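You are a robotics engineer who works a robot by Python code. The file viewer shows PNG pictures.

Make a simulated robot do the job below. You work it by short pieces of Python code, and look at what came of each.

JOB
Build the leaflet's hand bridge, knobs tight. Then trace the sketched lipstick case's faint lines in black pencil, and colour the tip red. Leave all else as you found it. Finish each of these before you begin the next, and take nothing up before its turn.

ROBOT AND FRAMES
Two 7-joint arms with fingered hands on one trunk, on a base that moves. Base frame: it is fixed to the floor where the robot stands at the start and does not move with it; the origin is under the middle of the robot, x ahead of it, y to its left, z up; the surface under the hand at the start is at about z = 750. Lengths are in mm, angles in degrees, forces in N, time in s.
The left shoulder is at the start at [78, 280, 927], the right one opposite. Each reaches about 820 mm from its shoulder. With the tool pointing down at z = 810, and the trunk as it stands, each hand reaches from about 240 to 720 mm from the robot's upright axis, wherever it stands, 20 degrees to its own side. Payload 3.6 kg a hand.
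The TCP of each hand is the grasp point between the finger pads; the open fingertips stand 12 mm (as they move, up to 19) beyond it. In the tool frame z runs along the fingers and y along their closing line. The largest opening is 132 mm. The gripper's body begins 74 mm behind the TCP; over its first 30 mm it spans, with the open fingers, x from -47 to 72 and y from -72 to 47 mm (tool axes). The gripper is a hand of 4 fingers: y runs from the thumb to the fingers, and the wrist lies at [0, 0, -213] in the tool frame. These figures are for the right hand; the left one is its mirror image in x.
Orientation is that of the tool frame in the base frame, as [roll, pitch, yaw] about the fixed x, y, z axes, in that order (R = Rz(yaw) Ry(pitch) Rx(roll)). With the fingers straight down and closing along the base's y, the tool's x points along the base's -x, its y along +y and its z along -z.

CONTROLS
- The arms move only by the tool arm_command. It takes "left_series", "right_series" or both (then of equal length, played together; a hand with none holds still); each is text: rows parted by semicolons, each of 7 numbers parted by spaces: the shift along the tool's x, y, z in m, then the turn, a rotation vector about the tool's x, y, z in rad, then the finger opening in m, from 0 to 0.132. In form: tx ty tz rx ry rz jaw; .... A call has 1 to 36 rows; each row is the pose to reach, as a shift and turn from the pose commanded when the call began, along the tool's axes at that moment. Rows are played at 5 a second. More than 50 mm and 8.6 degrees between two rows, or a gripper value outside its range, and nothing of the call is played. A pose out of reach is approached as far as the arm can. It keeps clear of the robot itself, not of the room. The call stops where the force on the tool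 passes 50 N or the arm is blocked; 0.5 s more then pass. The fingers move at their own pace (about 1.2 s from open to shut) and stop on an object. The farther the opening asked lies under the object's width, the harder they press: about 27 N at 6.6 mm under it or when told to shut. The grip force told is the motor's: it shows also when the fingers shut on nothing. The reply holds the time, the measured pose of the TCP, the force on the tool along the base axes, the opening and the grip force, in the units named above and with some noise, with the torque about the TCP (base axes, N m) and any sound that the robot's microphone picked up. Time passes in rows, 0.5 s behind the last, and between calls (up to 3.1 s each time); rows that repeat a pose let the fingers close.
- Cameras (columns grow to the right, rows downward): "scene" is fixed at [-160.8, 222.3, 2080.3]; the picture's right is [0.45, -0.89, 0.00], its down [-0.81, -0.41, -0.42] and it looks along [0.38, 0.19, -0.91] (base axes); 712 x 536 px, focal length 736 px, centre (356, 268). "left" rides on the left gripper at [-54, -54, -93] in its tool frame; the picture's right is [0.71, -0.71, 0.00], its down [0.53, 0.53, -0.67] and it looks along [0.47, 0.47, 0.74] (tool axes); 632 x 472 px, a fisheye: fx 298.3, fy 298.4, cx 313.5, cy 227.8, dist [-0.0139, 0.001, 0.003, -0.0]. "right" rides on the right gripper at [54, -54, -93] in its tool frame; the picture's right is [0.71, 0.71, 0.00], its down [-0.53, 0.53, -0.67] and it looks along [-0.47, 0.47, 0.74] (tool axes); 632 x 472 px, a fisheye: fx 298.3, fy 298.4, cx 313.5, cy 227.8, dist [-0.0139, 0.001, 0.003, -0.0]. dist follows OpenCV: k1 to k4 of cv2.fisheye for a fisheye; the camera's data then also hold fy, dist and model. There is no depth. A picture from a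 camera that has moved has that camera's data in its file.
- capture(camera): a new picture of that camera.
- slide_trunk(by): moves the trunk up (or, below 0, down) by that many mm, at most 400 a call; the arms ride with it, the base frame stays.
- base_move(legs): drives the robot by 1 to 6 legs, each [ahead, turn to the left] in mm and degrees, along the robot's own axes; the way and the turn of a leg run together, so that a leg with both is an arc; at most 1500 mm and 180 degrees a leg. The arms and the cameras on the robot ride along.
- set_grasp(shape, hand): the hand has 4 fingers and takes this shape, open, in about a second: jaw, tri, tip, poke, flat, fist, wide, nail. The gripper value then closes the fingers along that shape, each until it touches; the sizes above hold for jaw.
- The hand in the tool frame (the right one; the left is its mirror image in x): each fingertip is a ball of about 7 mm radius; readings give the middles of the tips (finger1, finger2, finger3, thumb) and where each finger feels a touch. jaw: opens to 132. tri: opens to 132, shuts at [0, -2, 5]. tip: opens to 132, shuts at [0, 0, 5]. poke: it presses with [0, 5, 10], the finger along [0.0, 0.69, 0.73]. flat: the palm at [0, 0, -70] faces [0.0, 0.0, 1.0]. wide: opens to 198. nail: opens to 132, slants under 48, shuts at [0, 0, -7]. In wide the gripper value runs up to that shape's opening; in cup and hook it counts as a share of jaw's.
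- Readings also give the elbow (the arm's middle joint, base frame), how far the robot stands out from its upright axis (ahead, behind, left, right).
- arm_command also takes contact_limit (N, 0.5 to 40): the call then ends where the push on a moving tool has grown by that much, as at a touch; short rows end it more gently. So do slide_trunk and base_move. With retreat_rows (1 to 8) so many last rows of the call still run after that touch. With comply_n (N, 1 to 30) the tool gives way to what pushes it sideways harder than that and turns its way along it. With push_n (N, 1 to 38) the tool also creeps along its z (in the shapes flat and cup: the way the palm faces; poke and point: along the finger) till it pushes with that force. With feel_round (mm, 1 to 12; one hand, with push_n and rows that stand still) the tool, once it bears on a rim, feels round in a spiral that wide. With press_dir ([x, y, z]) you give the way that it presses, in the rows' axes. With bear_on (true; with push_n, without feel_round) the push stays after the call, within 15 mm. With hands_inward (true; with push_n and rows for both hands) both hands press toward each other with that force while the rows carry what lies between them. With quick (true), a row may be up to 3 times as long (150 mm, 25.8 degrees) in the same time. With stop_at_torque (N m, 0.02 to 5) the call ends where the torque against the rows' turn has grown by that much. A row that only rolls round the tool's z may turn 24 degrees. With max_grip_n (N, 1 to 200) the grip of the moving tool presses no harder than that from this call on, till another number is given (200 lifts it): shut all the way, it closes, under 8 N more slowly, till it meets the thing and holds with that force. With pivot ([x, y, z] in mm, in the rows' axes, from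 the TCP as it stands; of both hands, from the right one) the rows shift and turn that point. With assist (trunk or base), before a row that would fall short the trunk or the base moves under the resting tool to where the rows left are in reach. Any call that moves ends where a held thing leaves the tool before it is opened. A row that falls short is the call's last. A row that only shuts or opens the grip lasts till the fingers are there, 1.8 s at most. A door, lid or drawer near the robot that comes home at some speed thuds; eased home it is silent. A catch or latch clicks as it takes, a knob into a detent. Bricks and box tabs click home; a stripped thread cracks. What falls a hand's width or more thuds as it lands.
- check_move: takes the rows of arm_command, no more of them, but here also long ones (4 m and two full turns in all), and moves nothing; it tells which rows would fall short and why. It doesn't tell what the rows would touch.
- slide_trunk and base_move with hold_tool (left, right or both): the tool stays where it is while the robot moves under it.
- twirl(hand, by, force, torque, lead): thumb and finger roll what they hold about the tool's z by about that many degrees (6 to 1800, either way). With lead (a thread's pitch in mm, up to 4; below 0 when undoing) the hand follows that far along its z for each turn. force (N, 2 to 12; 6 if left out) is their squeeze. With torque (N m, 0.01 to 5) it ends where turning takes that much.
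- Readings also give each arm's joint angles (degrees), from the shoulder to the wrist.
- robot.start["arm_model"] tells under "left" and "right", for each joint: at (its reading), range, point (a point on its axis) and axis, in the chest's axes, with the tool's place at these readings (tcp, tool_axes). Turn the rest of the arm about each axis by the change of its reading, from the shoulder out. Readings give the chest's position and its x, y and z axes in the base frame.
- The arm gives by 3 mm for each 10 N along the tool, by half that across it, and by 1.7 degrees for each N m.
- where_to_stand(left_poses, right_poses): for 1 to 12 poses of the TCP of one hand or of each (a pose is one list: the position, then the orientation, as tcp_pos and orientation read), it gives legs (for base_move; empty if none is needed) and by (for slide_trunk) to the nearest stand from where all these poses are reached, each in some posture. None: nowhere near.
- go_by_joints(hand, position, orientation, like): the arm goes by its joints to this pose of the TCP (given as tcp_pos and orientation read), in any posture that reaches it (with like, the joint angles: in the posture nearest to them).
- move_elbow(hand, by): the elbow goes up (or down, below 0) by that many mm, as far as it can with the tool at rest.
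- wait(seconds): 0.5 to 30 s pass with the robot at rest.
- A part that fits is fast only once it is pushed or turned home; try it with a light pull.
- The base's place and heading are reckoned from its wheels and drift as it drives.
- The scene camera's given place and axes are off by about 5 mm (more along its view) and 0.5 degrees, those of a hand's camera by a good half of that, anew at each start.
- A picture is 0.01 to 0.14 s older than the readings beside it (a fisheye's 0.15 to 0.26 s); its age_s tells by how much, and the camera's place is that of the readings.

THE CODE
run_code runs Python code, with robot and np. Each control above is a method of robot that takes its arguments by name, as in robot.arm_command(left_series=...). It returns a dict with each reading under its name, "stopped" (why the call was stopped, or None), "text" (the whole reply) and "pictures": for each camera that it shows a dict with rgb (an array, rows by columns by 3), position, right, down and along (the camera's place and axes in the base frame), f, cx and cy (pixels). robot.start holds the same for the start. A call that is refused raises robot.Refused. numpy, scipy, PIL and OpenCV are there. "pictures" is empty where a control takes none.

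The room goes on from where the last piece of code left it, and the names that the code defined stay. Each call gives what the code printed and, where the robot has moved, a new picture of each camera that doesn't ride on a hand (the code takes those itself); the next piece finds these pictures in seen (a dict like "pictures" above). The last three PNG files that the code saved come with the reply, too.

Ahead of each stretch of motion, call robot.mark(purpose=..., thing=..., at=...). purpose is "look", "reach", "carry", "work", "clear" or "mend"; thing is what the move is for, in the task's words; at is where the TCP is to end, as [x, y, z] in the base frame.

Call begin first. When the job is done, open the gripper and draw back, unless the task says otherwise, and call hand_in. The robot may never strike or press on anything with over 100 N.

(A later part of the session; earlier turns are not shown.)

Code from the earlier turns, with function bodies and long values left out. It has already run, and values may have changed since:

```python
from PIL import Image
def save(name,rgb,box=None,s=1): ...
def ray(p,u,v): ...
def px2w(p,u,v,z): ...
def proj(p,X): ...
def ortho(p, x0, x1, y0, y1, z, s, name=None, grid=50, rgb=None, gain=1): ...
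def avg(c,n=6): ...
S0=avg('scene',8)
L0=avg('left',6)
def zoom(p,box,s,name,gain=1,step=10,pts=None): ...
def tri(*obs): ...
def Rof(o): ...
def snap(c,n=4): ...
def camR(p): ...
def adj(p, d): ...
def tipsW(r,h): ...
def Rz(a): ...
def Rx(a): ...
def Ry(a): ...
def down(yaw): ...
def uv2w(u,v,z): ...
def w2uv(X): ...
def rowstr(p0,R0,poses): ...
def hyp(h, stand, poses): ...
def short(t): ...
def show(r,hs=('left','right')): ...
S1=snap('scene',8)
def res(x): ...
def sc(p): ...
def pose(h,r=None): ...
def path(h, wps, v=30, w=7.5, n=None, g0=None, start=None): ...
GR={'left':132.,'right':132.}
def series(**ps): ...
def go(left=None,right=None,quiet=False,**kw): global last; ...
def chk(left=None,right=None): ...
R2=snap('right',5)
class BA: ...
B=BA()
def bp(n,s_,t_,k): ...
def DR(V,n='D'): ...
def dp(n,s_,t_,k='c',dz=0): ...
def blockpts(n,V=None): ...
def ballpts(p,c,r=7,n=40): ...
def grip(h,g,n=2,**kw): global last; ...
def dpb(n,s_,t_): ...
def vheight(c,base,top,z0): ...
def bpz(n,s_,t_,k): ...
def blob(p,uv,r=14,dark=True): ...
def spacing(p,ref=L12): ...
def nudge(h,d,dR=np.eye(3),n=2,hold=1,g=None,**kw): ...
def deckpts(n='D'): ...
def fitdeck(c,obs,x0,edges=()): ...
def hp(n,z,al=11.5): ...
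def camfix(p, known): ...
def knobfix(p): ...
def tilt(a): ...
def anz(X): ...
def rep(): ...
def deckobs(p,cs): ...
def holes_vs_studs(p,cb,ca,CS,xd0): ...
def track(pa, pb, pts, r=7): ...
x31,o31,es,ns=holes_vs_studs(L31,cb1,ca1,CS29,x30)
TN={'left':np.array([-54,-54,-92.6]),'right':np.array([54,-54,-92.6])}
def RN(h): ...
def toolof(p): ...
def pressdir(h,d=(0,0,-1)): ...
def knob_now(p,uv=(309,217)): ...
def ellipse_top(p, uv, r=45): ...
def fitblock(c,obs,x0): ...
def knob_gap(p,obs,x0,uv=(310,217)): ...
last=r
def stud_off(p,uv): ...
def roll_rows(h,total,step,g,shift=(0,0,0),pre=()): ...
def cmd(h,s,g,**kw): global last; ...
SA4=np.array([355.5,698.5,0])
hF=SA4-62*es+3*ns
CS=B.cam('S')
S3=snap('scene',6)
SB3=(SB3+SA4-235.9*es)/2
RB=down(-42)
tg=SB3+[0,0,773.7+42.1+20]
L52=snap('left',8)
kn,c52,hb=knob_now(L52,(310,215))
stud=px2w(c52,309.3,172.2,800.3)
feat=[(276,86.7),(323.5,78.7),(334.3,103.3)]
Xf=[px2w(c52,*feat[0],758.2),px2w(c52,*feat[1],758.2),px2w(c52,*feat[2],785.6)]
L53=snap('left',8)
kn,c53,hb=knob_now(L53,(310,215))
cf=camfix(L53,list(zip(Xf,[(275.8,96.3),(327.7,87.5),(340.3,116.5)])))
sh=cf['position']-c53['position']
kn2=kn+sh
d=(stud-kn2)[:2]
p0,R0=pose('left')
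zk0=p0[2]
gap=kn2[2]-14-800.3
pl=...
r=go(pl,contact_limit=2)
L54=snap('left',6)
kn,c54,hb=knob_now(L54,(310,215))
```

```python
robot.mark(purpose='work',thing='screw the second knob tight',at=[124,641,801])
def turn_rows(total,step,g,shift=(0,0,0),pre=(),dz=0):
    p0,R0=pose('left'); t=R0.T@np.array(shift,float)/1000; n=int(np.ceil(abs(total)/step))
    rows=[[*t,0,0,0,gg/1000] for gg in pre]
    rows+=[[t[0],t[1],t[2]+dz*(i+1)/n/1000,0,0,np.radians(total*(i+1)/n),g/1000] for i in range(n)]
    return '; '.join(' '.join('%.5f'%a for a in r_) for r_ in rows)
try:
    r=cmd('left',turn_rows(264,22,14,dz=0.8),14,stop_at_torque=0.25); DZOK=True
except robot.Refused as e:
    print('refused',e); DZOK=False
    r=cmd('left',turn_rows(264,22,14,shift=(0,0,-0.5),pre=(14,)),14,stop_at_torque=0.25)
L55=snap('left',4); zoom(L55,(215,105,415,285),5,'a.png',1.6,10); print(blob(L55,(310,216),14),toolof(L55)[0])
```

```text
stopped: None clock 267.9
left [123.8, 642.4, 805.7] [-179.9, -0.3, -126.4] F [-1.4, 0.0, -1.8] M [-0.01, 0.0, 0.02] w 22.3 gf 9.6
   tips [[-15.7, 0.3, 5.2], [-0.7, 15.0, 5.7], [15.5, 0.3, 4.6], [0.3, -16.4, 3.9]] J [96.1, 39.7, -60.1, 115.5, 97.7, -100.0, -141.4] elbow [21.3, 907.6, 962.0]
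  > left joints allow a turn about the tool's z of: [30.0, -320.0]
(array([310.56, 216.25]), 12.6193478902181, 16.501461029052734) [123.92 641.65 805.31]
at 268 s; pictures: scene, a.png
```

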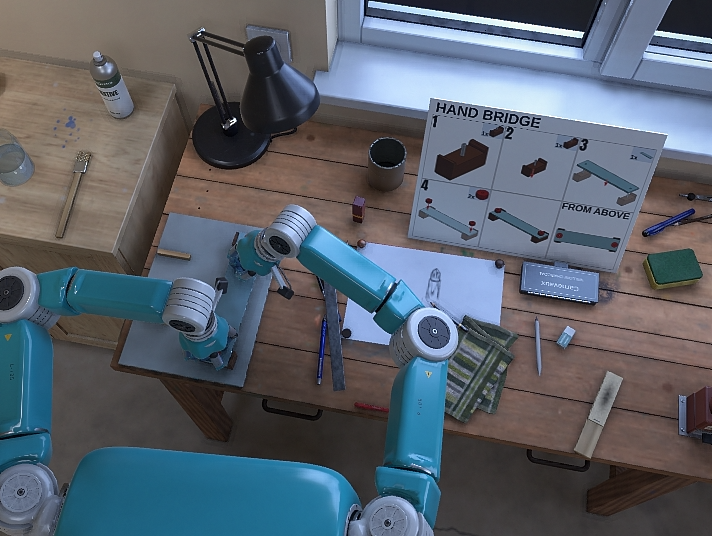

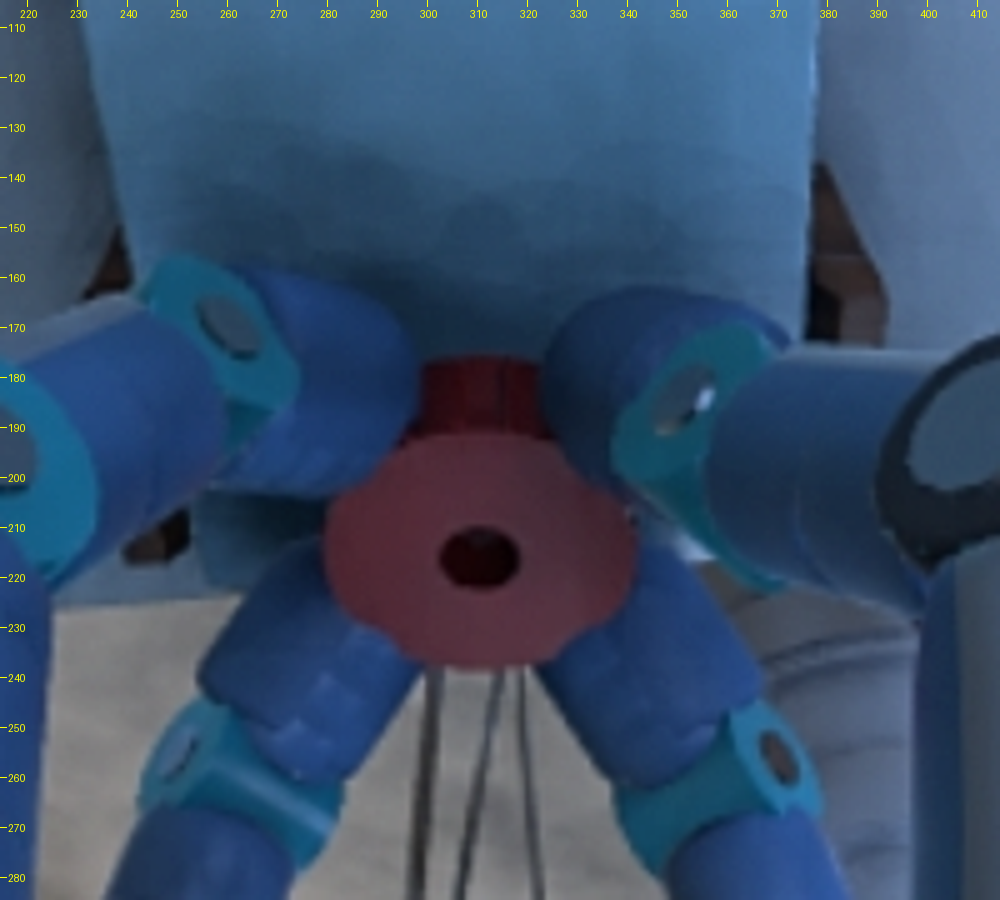

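```python
turned=264.
def stroke():
    global turned
    s=turn_rows(-264,22,38,pre=(38,38)); r=robot.arm_command(left_series=s); globals()['last']=r; GR['left']=38
    if r['stopped']: print('return stopped',r['stopped']); return False
    p=snap('left',3); c=adj(p,B.val['cam_L']); T,Rt=toolof(p); zt=805.5-1.07*turned/360
    hb=ellipse_top(p,(310,216)); k=px2w(c,*hb[0],zt); d=k-T; d[2]+=1.0
    print('turned',turned,'hole',hb[0].round(1),round(hb[1],1),round(hb[2],1),'off',d.round(2),'tcp',r['left_tcp_pos'],'J',r['left_joint angles'])
    globals()['Lp']=p
    if np.linalg.norm(d)>4 or not(13<hb[2]<18): print('check by eye'); return False
    sh=np.where(np.abs(d)>0.6,d*0.8,0); y0=r['left_joint angles'][6]
    pre=((38,) if sh.any() else ())+(14,)
    r=robot.arm_command(left_series=turn_rows(264,22,14,shift=sh,pre=pre,dz=0.8),stop_at_torque=0.25); globals()['last']=r; GR['left']=14
    turned+= 264 if not r['stopped'] else y0-r['left_joint angles'][6]
    print('   ',r['stopped'],'F',r['left_ft_force'],'M',r['left_moment'],'gf',r['left_gripper_force'],'right F',r['right_ft_force'])
    return not r['stopped']
for i in range(2):
    if not stroke(): break
zoom(Lp,(215,105,415,285),5,'a.png',1.6,10)
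```

```text
turned 264.0 hole [310.3 217.5] 11.7 15.3 off [-0.68  0.5   0.12] tcp [122.7, 641.0, 805.5] J [112.0, 45.3, -77.8, 115.9, 106.5, -84.2, 119.9]
    None F [-1.5, -1.1, 0.0] M [-0.03, 0.0, 0.03] gf 9.9 right F [0.7, -0.2, 7.6]
turned 528.0 hole [312.4 215.3] 11.9 15.0 off [-1.49 -0.35 -0.37] tcp [124.9, 640.6, 805.4] J [112.1, 45.3, -77.9, 115.7, 106.4, -83.8, 119.8]
    None F [1.5, 1.0, -0.3] M [0.02, -0.03, 0.05] gf 10.4 right F [0.7, 0.4, 9.9]
at 284 s; pictures: scene, a.png
```

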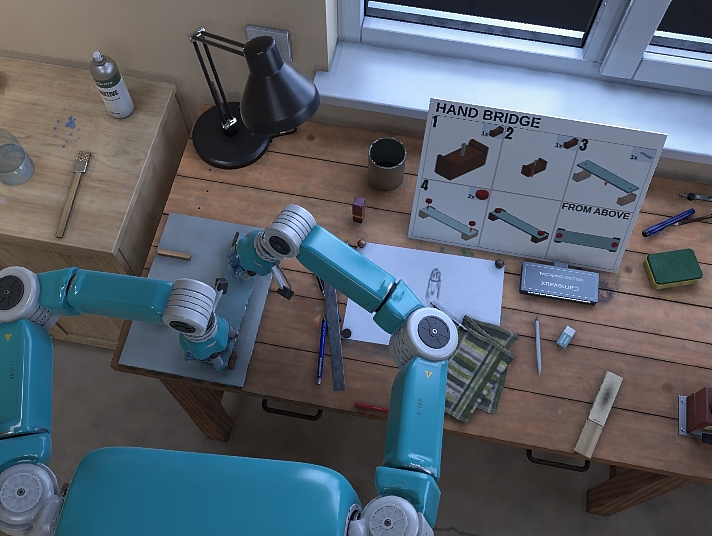

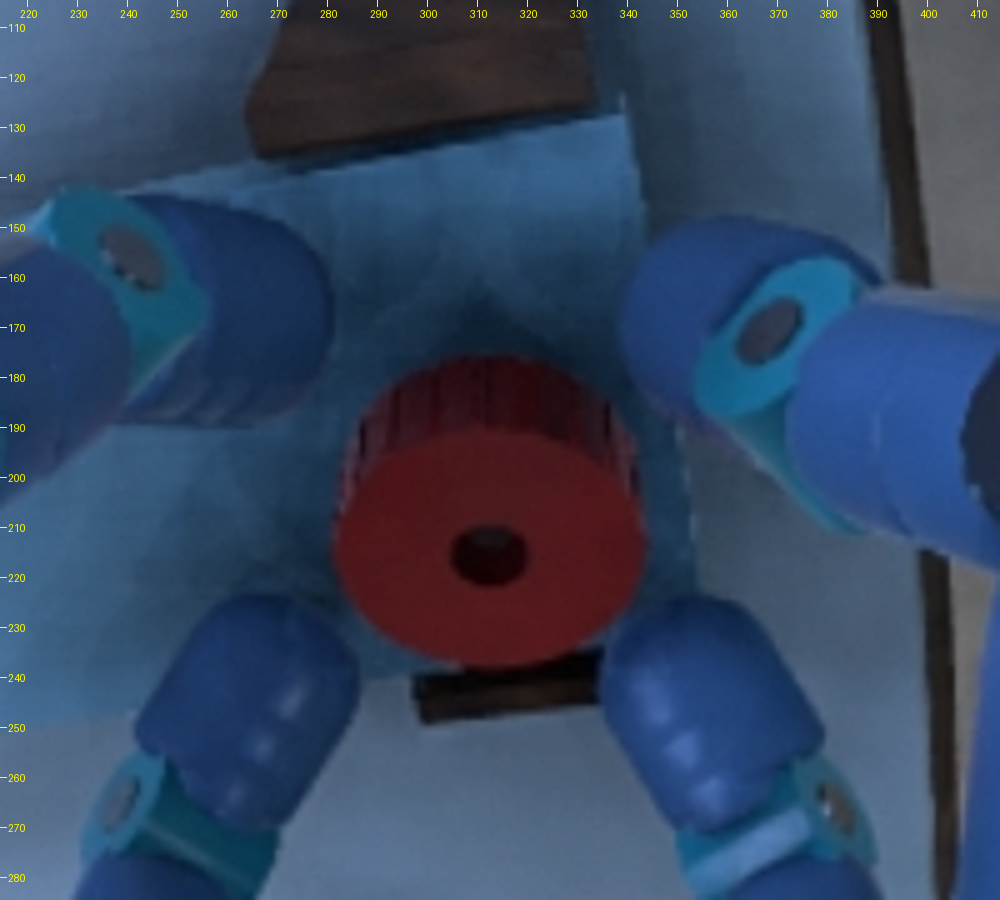

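```python
for i in range(4):
    if not stroke(): break
print(turned); show(last,('left',))
L56=snap('left',4); zoom(L56,(215,105,415,285),5,'a.png',1.6,10)
```

```text
turned 792.0 hole [305.9 217.1] 11.6 15.1 off [ 1.14  0.48 -0.02] tcp [121.8, 641.2, 804.4] J [111.3, 45.4, -77.4, 116.4, 105.7, -84.2, 120.3]
    None F [1.7, 1.1, -0.5] M [0.01, -0.03, -0.01] gf 7.0 right F [-0.7, -1.2, 9.3]
turned 1056.0 hole [308.7 215.6] 12.5 15.6 off [ 0.05 -0.51  0.15] tcp [123.7, 642.9, 803.3] J [110.2, 45.1, -76.9, 116.1, 105.0, -84.8, 120.1]
    None F [-1.3, 0.7, -0.1] M [0.01, -0.02, 0.02] gf 9.9 right F [-1.4, -1.0, 8.7]
turned 1320.0 hole [310.1 215.4] 11.7 15.6 off [-0.5  -1.56  1.25] tcp [123.4, 641.7, 802.0] J [110.6, 45.2, -77.2, 116.2, 105.2, -84.4, 120.2]
    stopped in row 13 (left hand): the torque grew by the amount asked; the commanded pose is now the measured one F [-1.8, 0.2, -0.3] M [0.01, 0.0, 0.1] gf 10.0 right F [1.5, 0.7, 9.3]
1535.8
stopped: stopped in row 13 (left hand): the torque grew by the amount asked; the commanded pose is now the measured one clock 308.1
left [123.5, 640.7, 802.3] [180.0, -0.2, -80.5] F [-1.8, 0.2, -0.3] M [0.01, 0.0, 0.1] w 24.1 gf 10.0
   tips [[-16.7, 0.3, 3.8], [-0.6, 16.3, 3.4], [15.8, 0.0, 4.2], [0.3, -15.8, 4.4]] J [97.6, 40.3, -62.6, 115.5, 98.2, -97.9, -95.6] elbow [23.4, 906.6, 976.4]
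  > left joints allow a turn about the tool's z of: [70.0, -270.0]
  > stopped in row 13 (left hand): the torque grew by the amount asked; the commanded pose is now the measured one
at 308 s; pictures: scene, a.png
```

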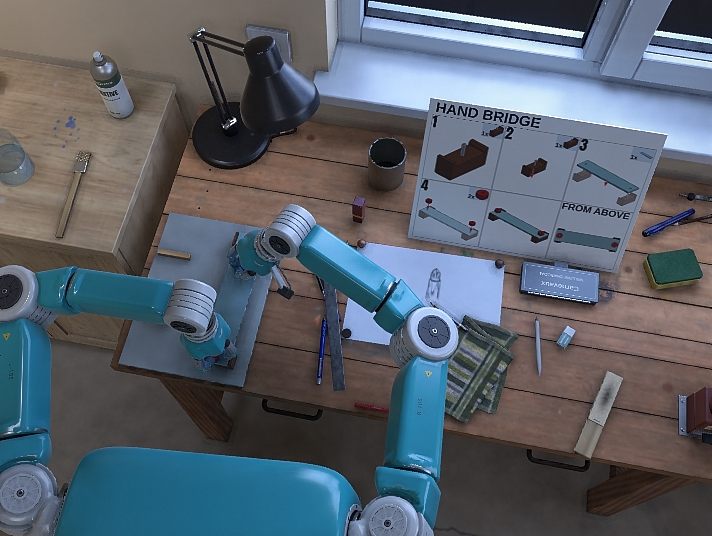

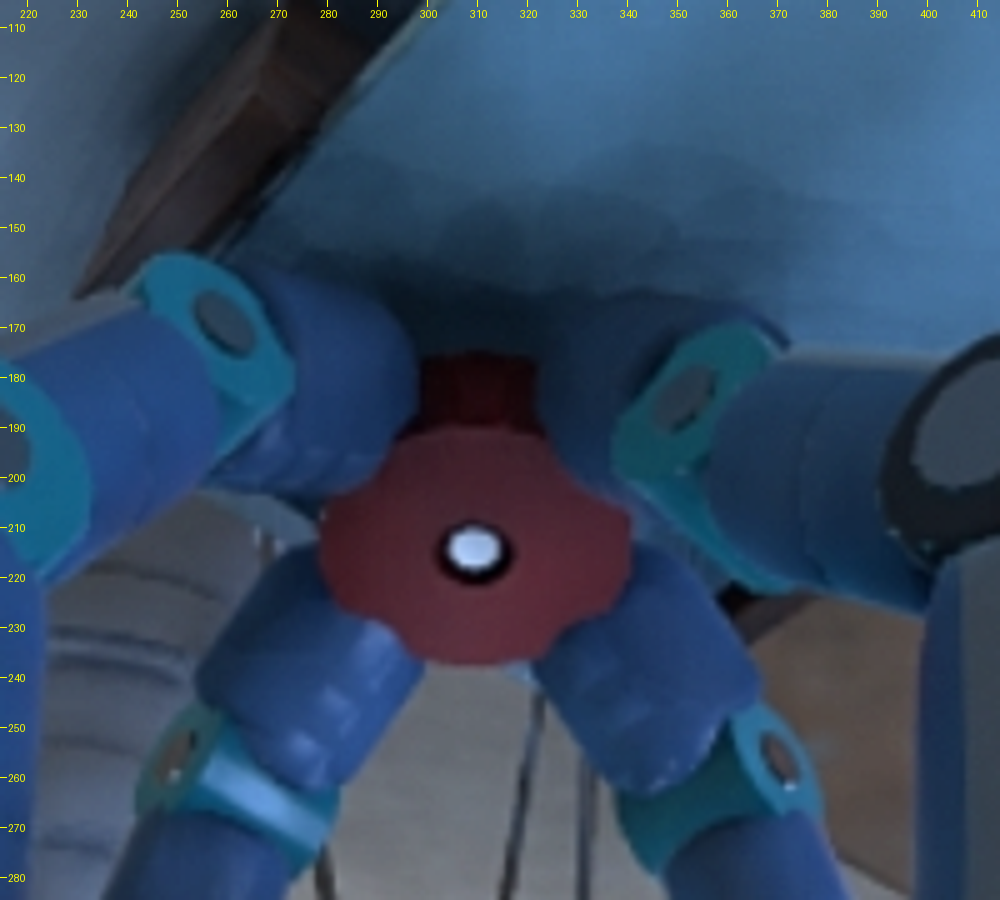

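```python
import inspect
robot.mark(purpose='work',thing='second knob of the hand bridge',at=[123.5,640.7,801.3])
La=snap('left',3)
r=cmd('left',roll_rows('left',60,4,12,shift=(0,0,-1.0),pre=(12,)),12,stop_at_torque=0.47,max_grip_n=26)
print(r['right_ft_force'],r['right_moment'],r['right_tcp_pos'])
Lb=snap('left',3)
Image.fromarray(np.hstack([La['rgb'],Lb['rgb']])).save('a.png')
```

```text
stopped: stopped in row 9 (left hand): the torque grew by the amount asked; the commanded pose is now the measured one clock 310.9
left [123.1, 641.1, 801.5] [180.0, -0.3, -107.7] F [-2.1, -0.9, 0.0] M [0.01, -0.02, 0.35] w 25.2 gf 26.4
   tips [[-16.0, 0.2, 3.2], [0.3, 15.3, 3.8], [14.6, 0.2, 2.6], [0.1, -14.8, 3.9]] J [96.1, 39.8, -61.0, 115.5, 97.5, -99.2, -122.8] elbow [24.8, 908.4, 964.8]
  > left joints allow a turn about the tool's z of: [50.0, -300.0]
  > stopped in row 9 (left hand): the torque grew by the amount asked; the commanded pose is now the measured one
[0.8, 0.4, 8.5] [0.0, 0.0, 0.02] [295.1, 686.1, 801.8]
at 311 s; pictures: scene, a.png
```

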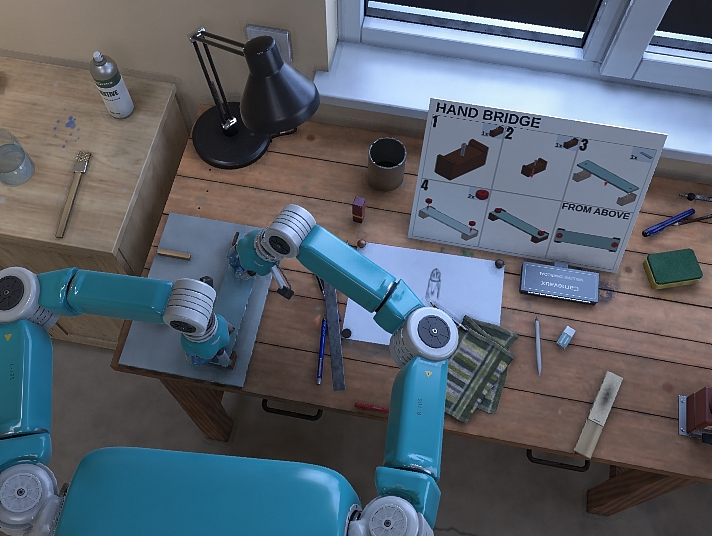

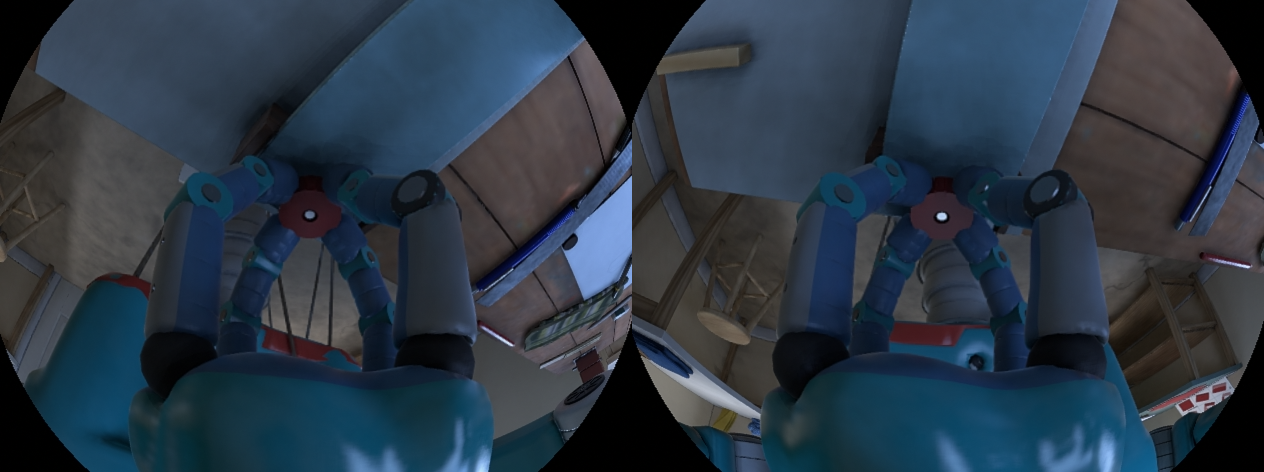

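```python
Ra=snap('right',4)
Image.fromarray(np.clip(Ra['rgb']*1.4,0,255).astype(np.uint8)).resize((1264,944),Image.BICUBIC).save('a.png')
for n_ in ('S0','S1','S3','L0','R2'):
    p=globals()[n_]; print(n_,np.round(p['position'],1),np.round(p['along'],2))
zoom(S0,(290,190,540,440),4.5,'b.png',gain=1.2,step=20)
zoom(S0,(400,90,680,280),4.5,'c.png',gain=1.2,step=20)
```

```text
S0 [-160.8  222.3 2080.3] [ 0.38  0.19 -0.91]
S1 [-160.8  222.3 2080.3] [ 0.38  0.19 -0.91]
S3 [-160.8  222.3 2080.3] [ 0.38  0.19 -0.91]
L0 [401.2 325.3 993.8] [-0.47  0.47 -0.74]
R2 [233.2 325.9 934.2] [ 0.24  0.88 -0.41]
at 311 s; pictures: a.png, b.png, c.png
```

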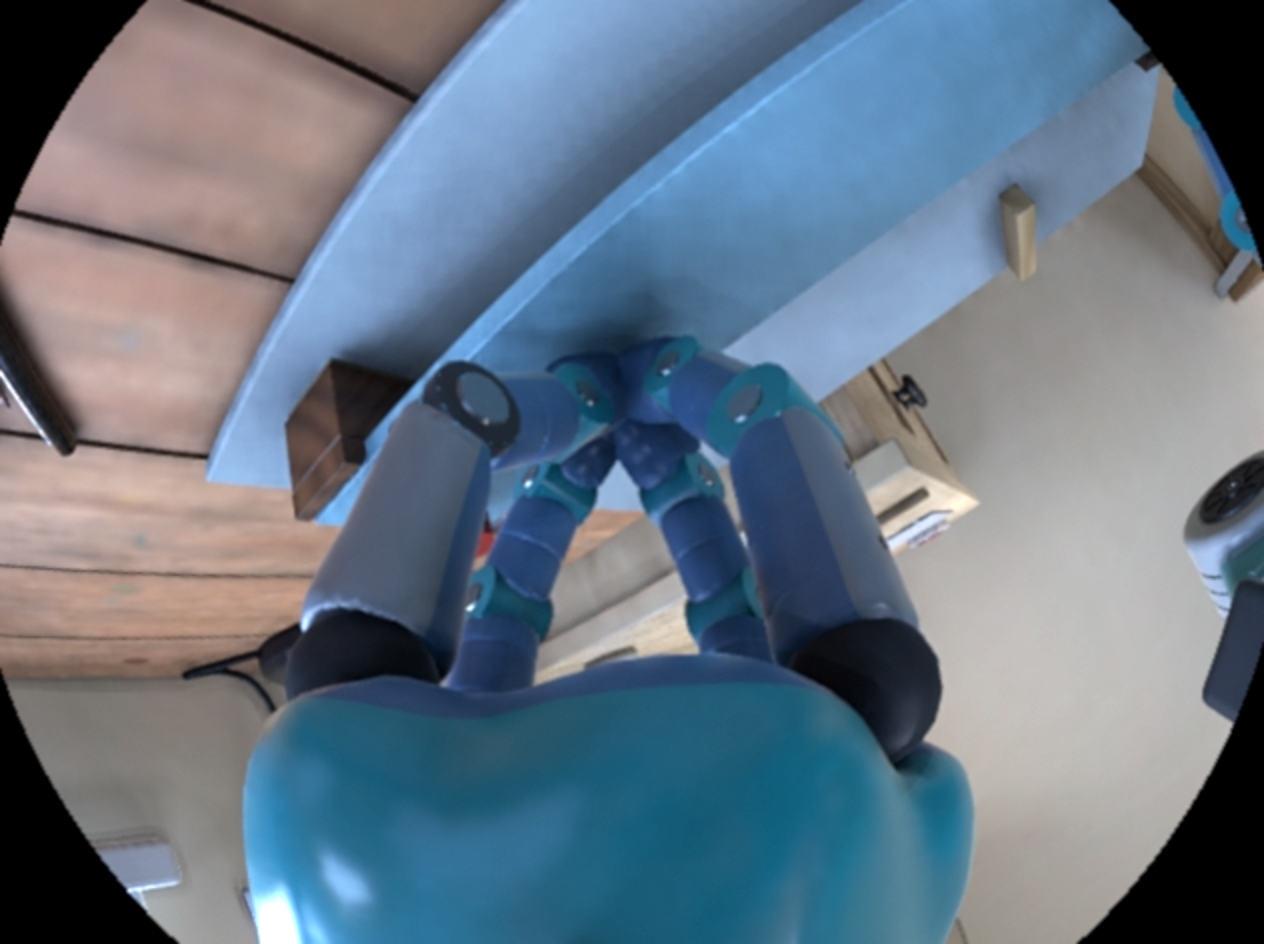

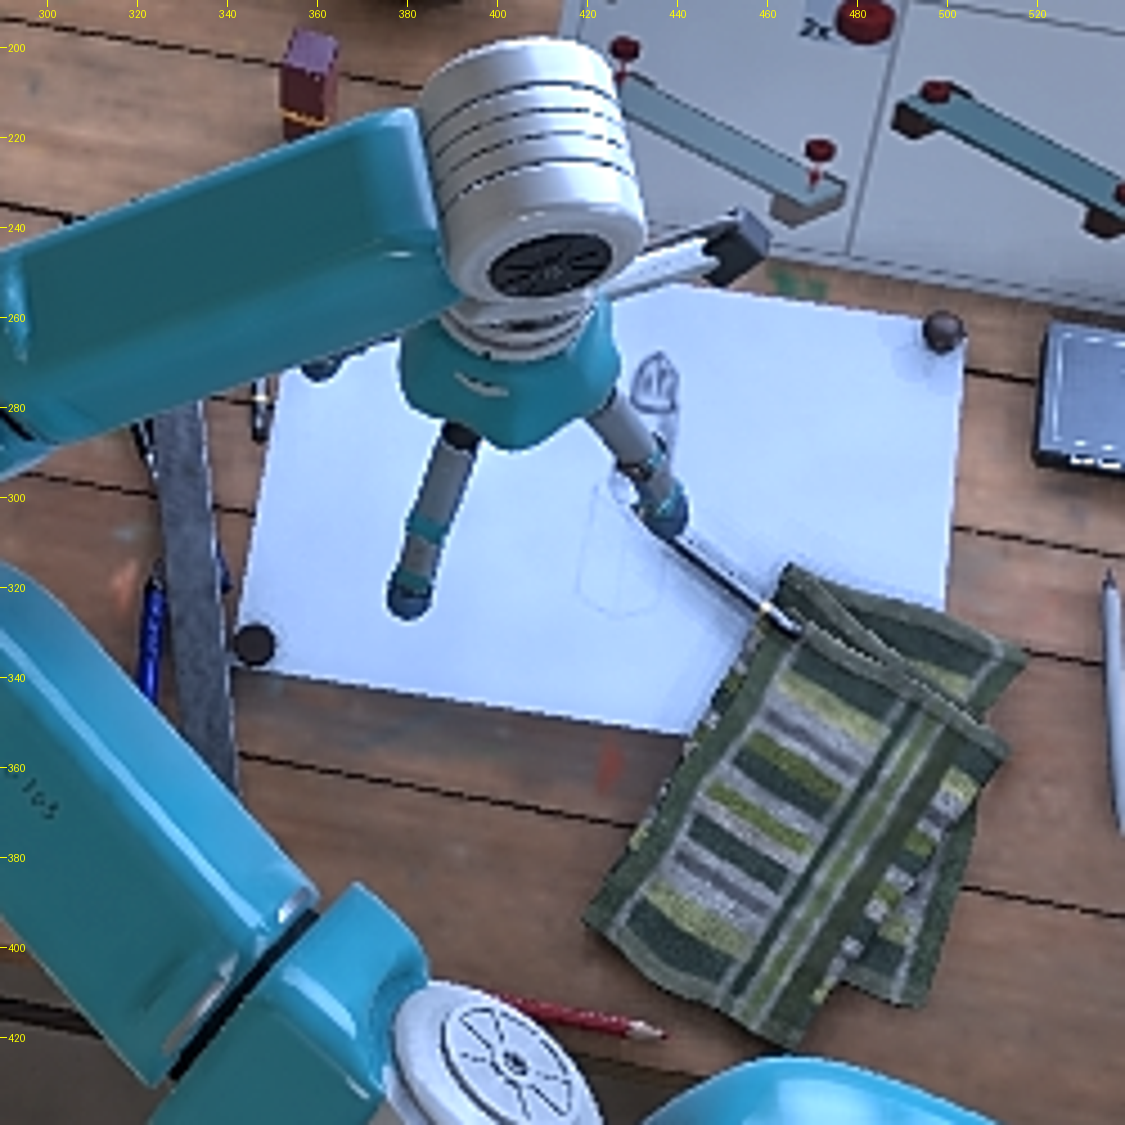

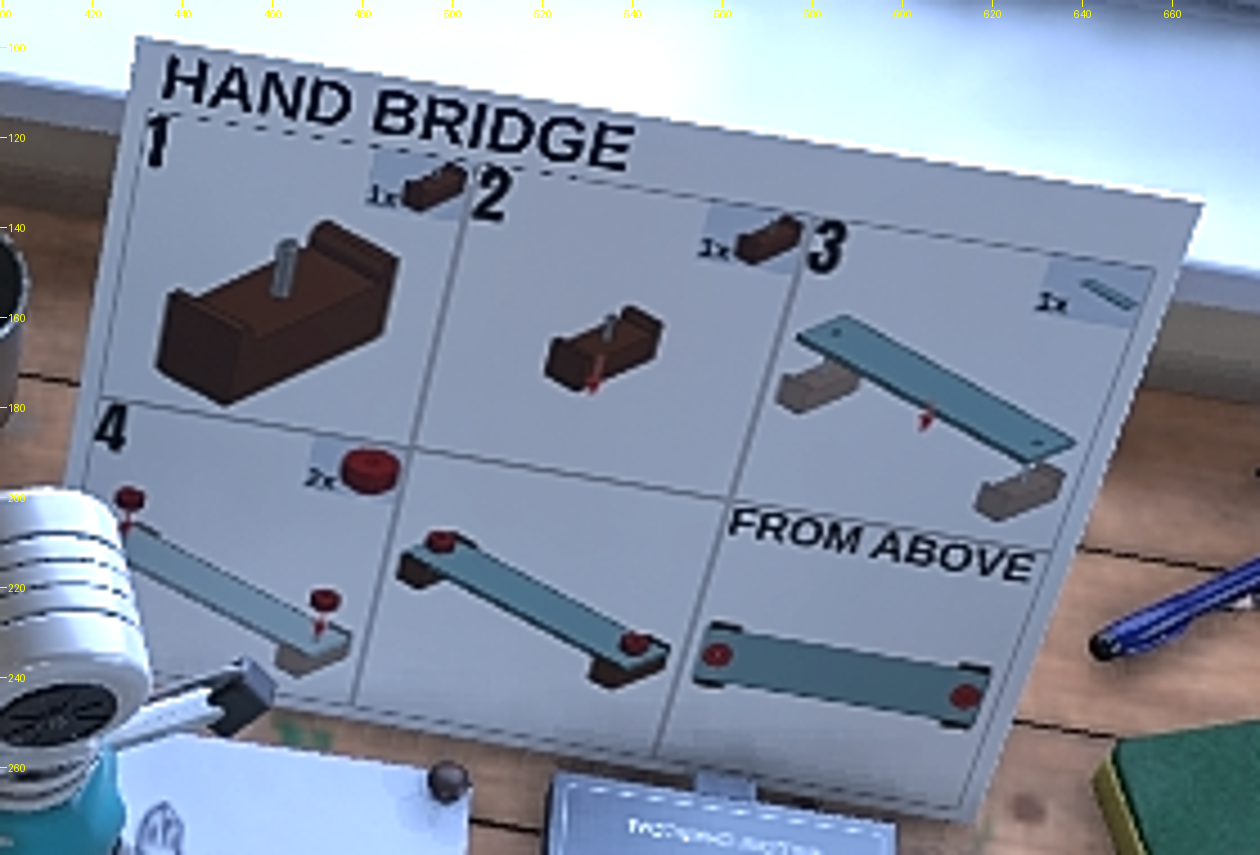

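```python
zoom(S1,(290,190,540,440),4.5,'a.png',gain=1.1,step=20)
zoom(S3,(290,190,540,440),4.5,'b.png',gain=1.1,step=20)
Image.fromarray(np.clip(L0['rgb']*1.2,0,255).astype(np.uint8)).resize((1264,944),Image.BICUBIC).save('c.png')
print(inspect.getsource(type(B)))
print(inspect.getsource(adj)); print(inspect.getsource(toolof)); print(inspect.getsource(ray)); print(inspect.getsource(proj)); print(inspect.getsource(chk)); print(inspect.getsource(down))
print({k:np.round(v,4) for k,v in B.val.items() if k.startswith('cam')})
```

```text
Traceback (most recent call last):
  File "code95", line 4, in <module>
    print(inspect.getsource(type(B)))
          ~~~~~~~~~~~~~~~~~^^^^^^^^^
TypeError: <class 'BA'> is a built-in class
at 311 s; pictures: a.png, b.png, c.png
```

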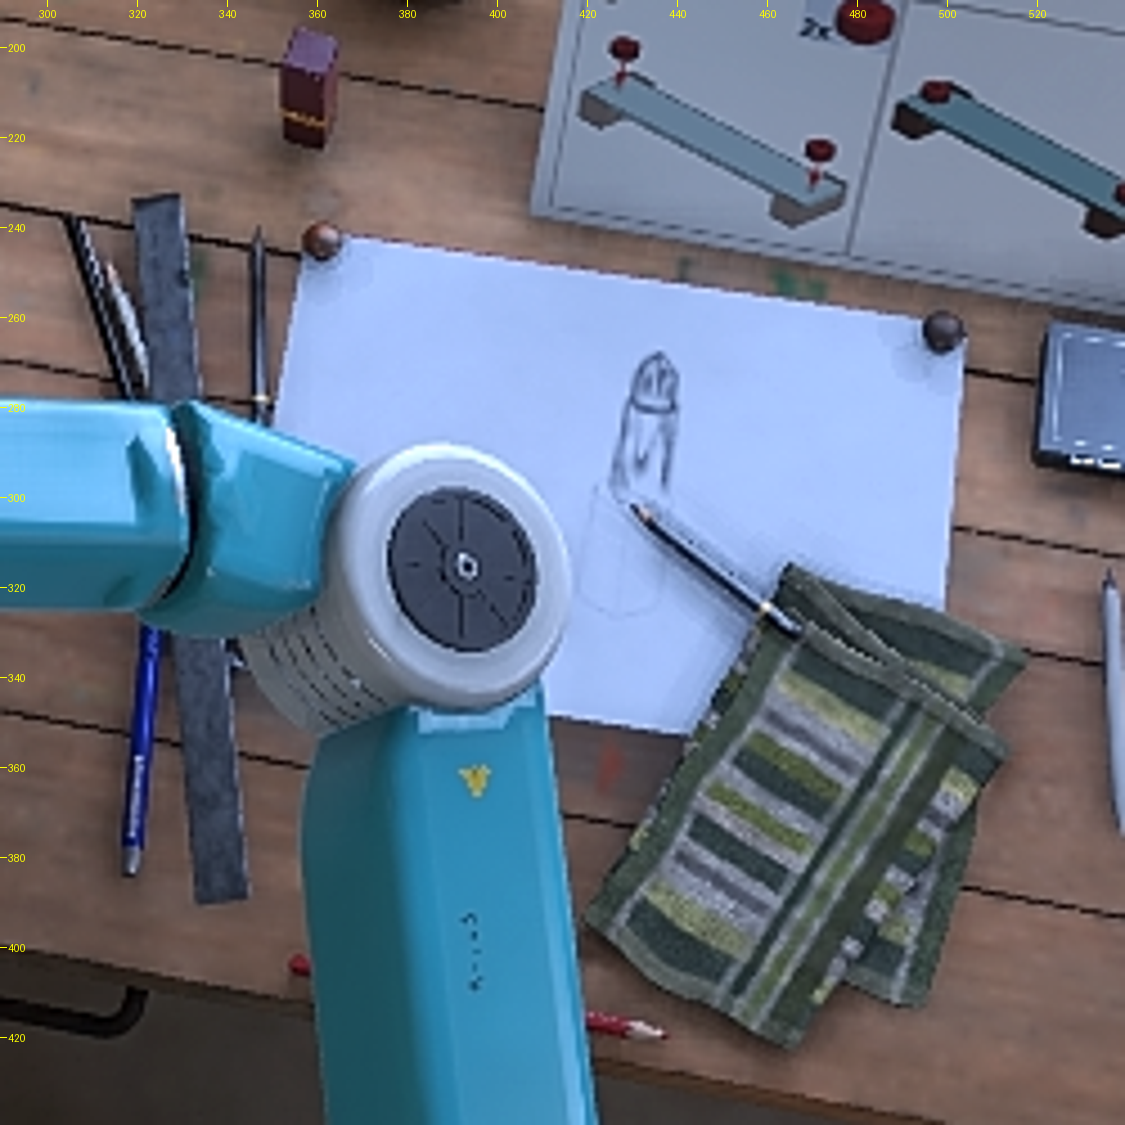

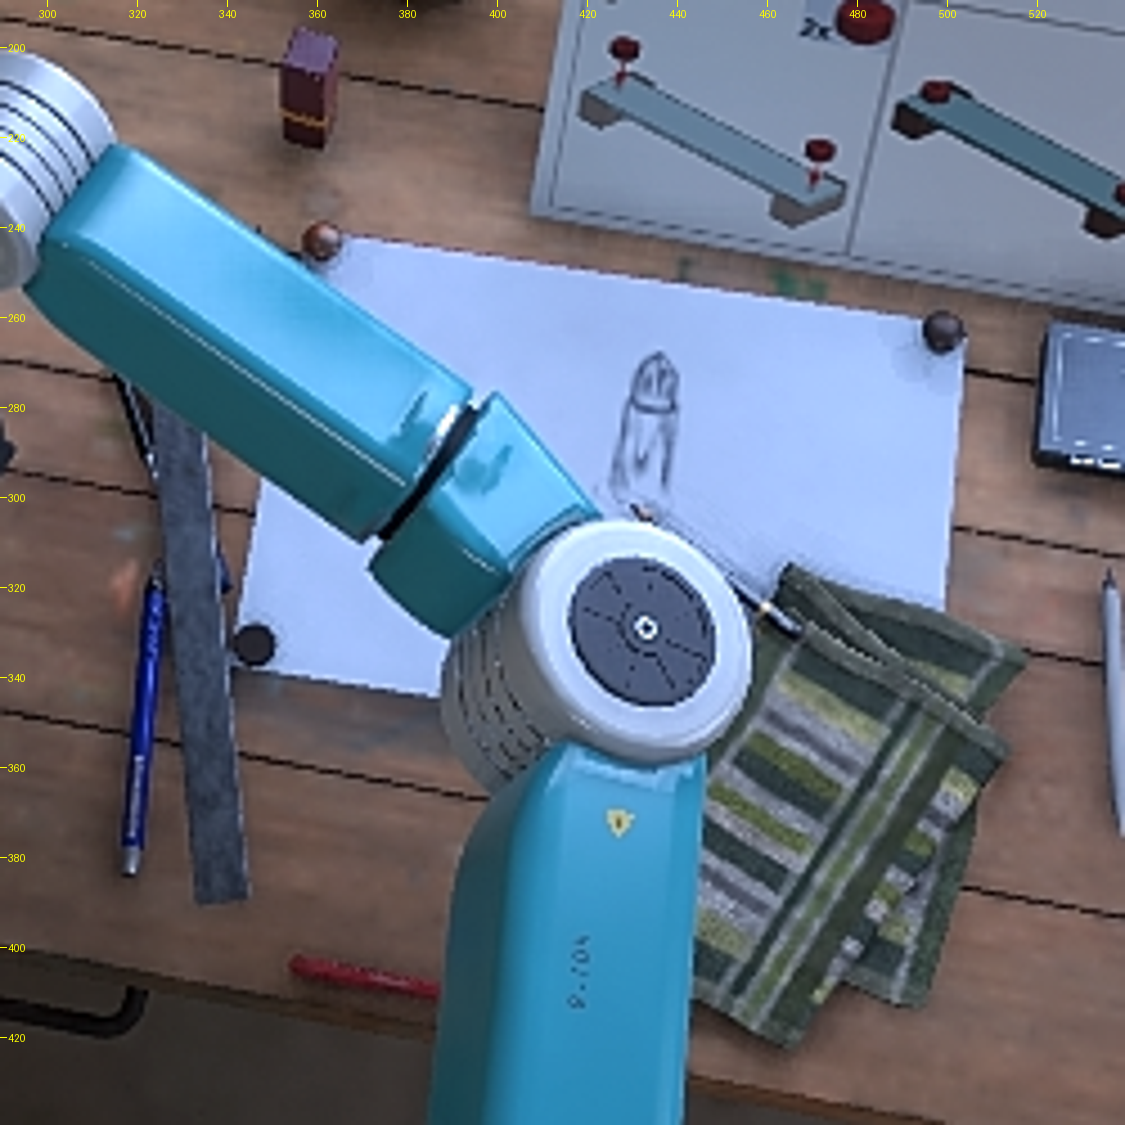

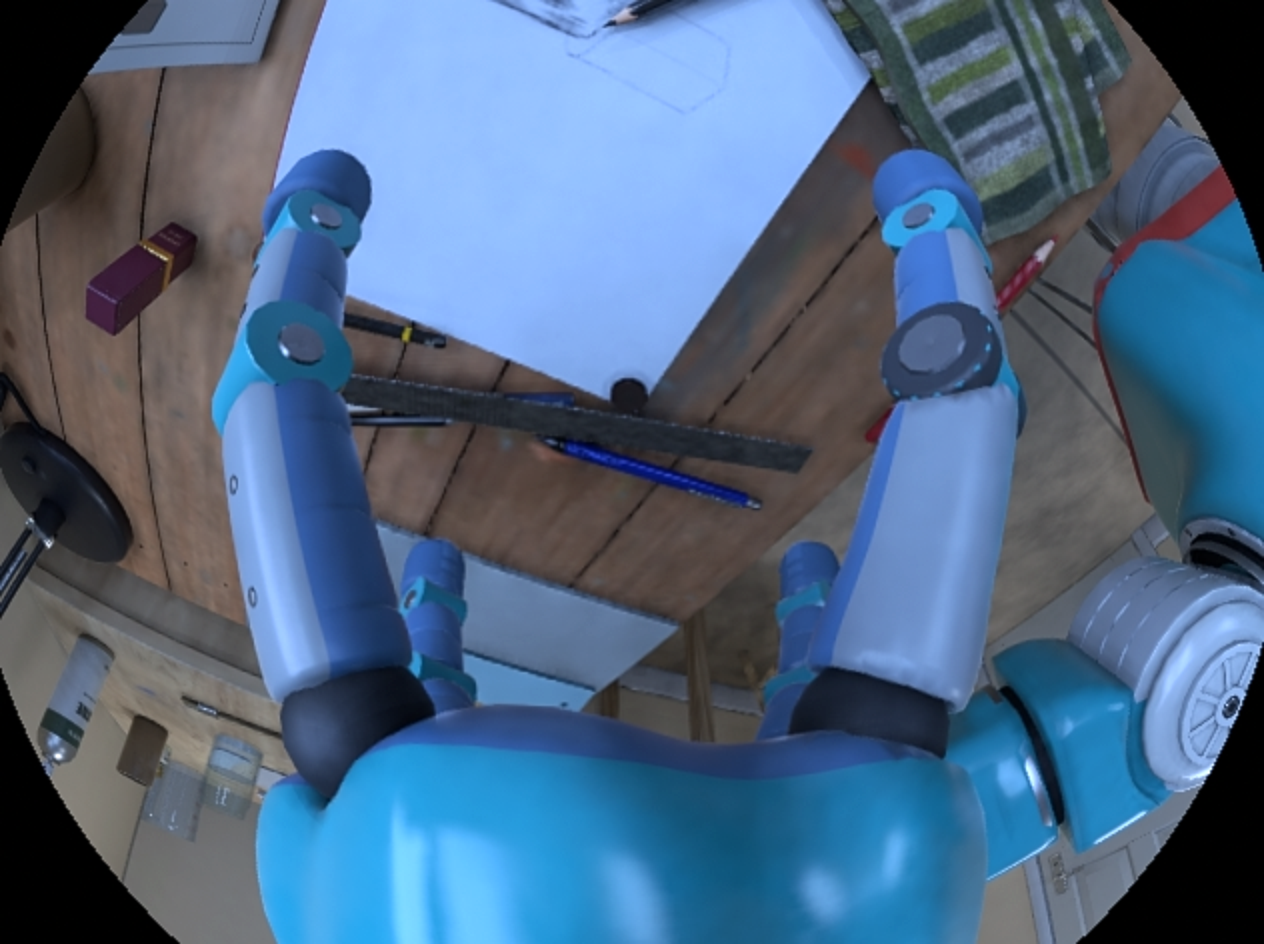

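```python
print({k:np.round(v,4) for k,v in B.val.items() if k.startswith('cam')})
Image.fromarray(np.clip(R2['rgb']*1.2,0,255).astype(np.uint8)).resize((1264,944),Image.BICUBIC).save('a.png')
zoom(L0,(230,0,400,70),7,'b.png')
zoom(L0,(160,140,300,220),8,'c.png',gain=1.6)
```

```text
{'cam_L': array([ 1.88, -1.65, -2.12, -0.01,  0.  , -0.  ]), 'cam_R': array([ 2.09,  0.6 , -4.06,  0.  , -0.  , -0.  ]), 'cam_S': array([-1.45,  0.01,  1.14, -0.  ,  0.  , -0.  ])}
at 311 s; pictures: a.png, b.png, c.png
```

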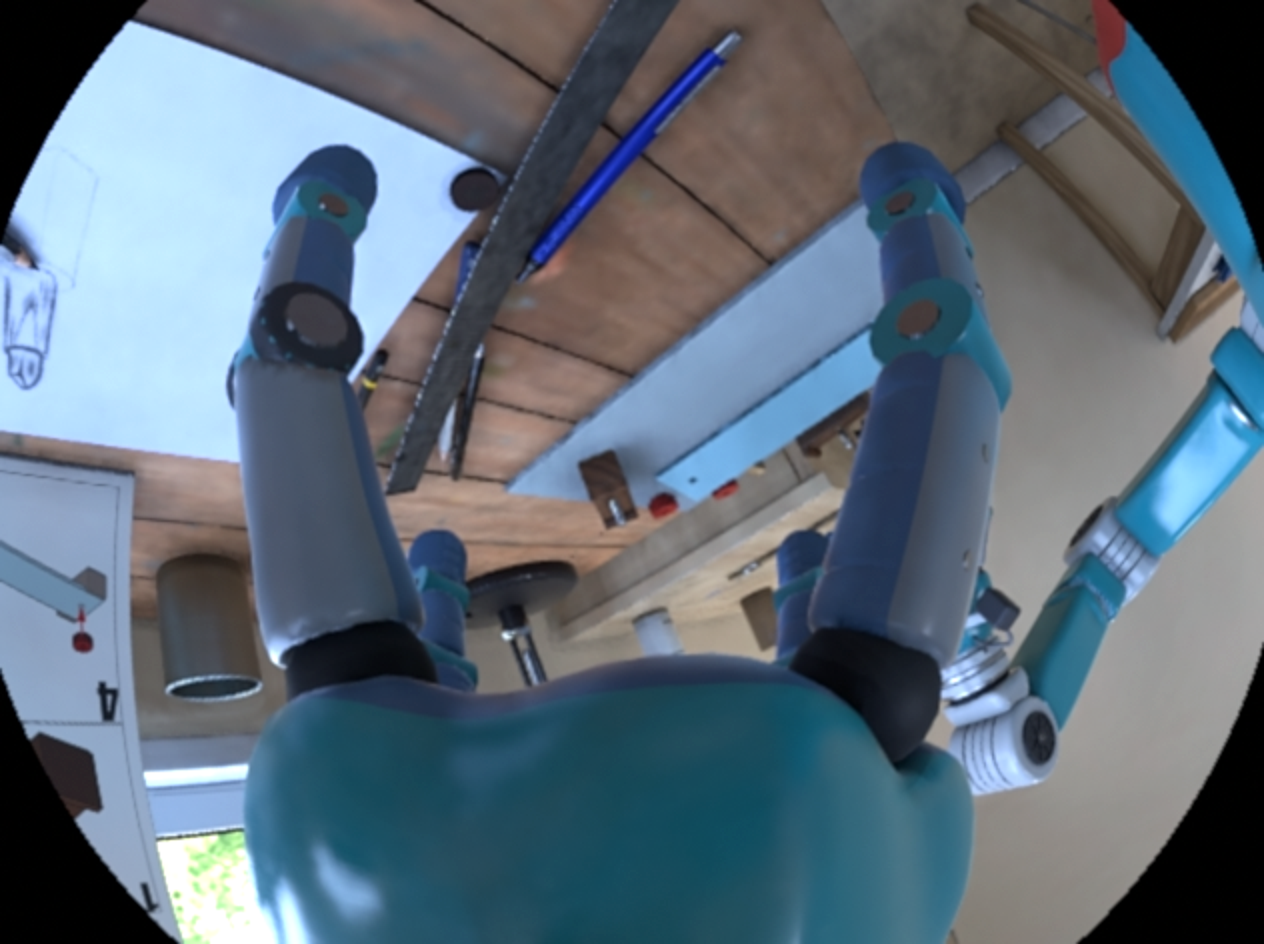

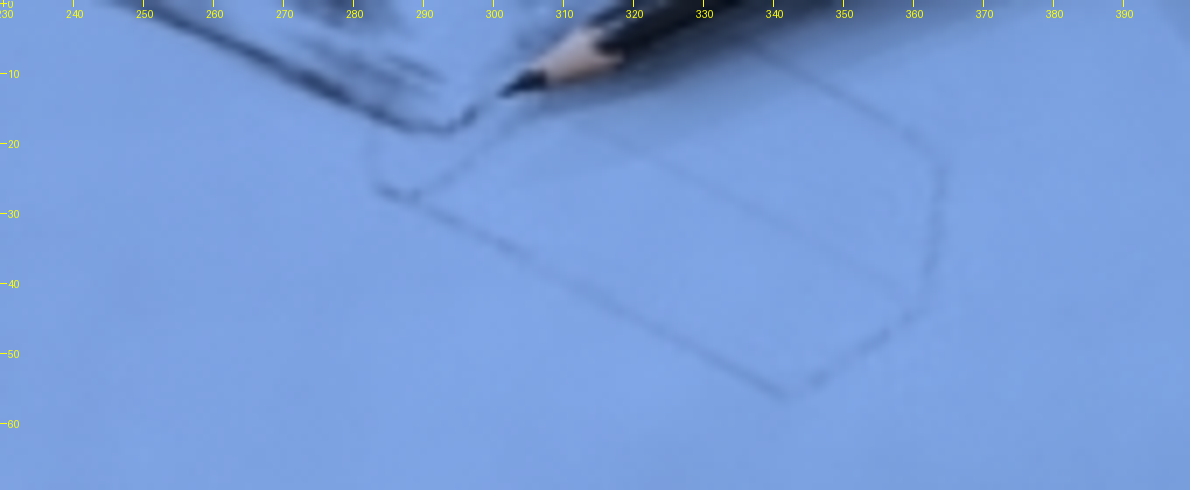

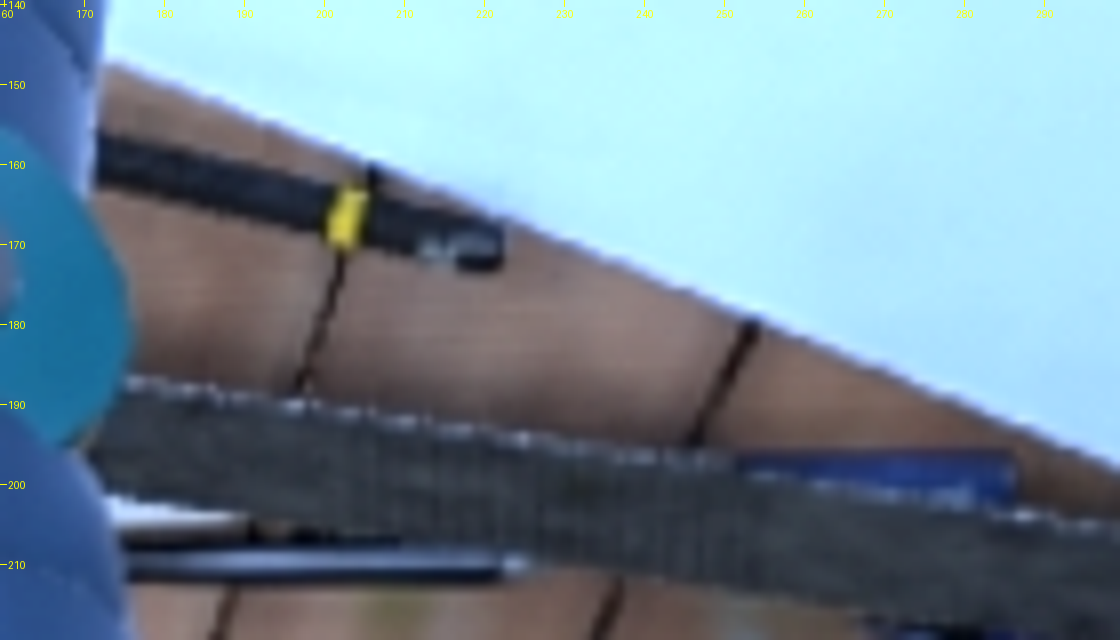

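```python
cS=B.cam('S'); cL0=adj(L0,B.val['cam_L'])
print(B.pics.keys())
for z in (751,755,760):
    print(z,px2w(cS,429.5,301.5,z).round(1),px2w(cL0,301,13,z).round(1),px2w(cS,467,329.5,z).round(1))
print(tri((cS,429.5,301.5),(cL0,301,13)))
ortho(cS,330,520,200,420,750,5,'a.png',grid=20,rgb=S1['rgb'])
ortho(cL0,330,520,200,420,750,5,'b.png',grid=20)
print(TN['right'],RN('right'))
```

```text
dict_keys(['S', 'R1', 'R2', 'L2', 'L3', 'L4', 'L7', 'L8', 'L9', 'L11', 'L12', 'L15', 'L17', 'L18', 'L16', 'L19', 'L20', 'L21'])
751 [410.9 334.2 751. ] [406.6 331.3 751. ] [390.2 246.1 751. ]
755 [409.2 333.9 755. ] [406.6 331.2 755. ] [388.6 246.  755. ]
760 [407.1 333.5 760. ] [406.5 331.  760. ] [386.6 245.9 760. ]
(array([406.3, 332.1, 762.1]), [1.2, 1.2])
[ 54.  -54.  -92.6] [[ 0.71 -0.53 -0.47]
 [ 0.71  0.53  0.47]
 [ 0.   -0.67  0.74]]
at 311 s; pictures: a.png, b.png
```

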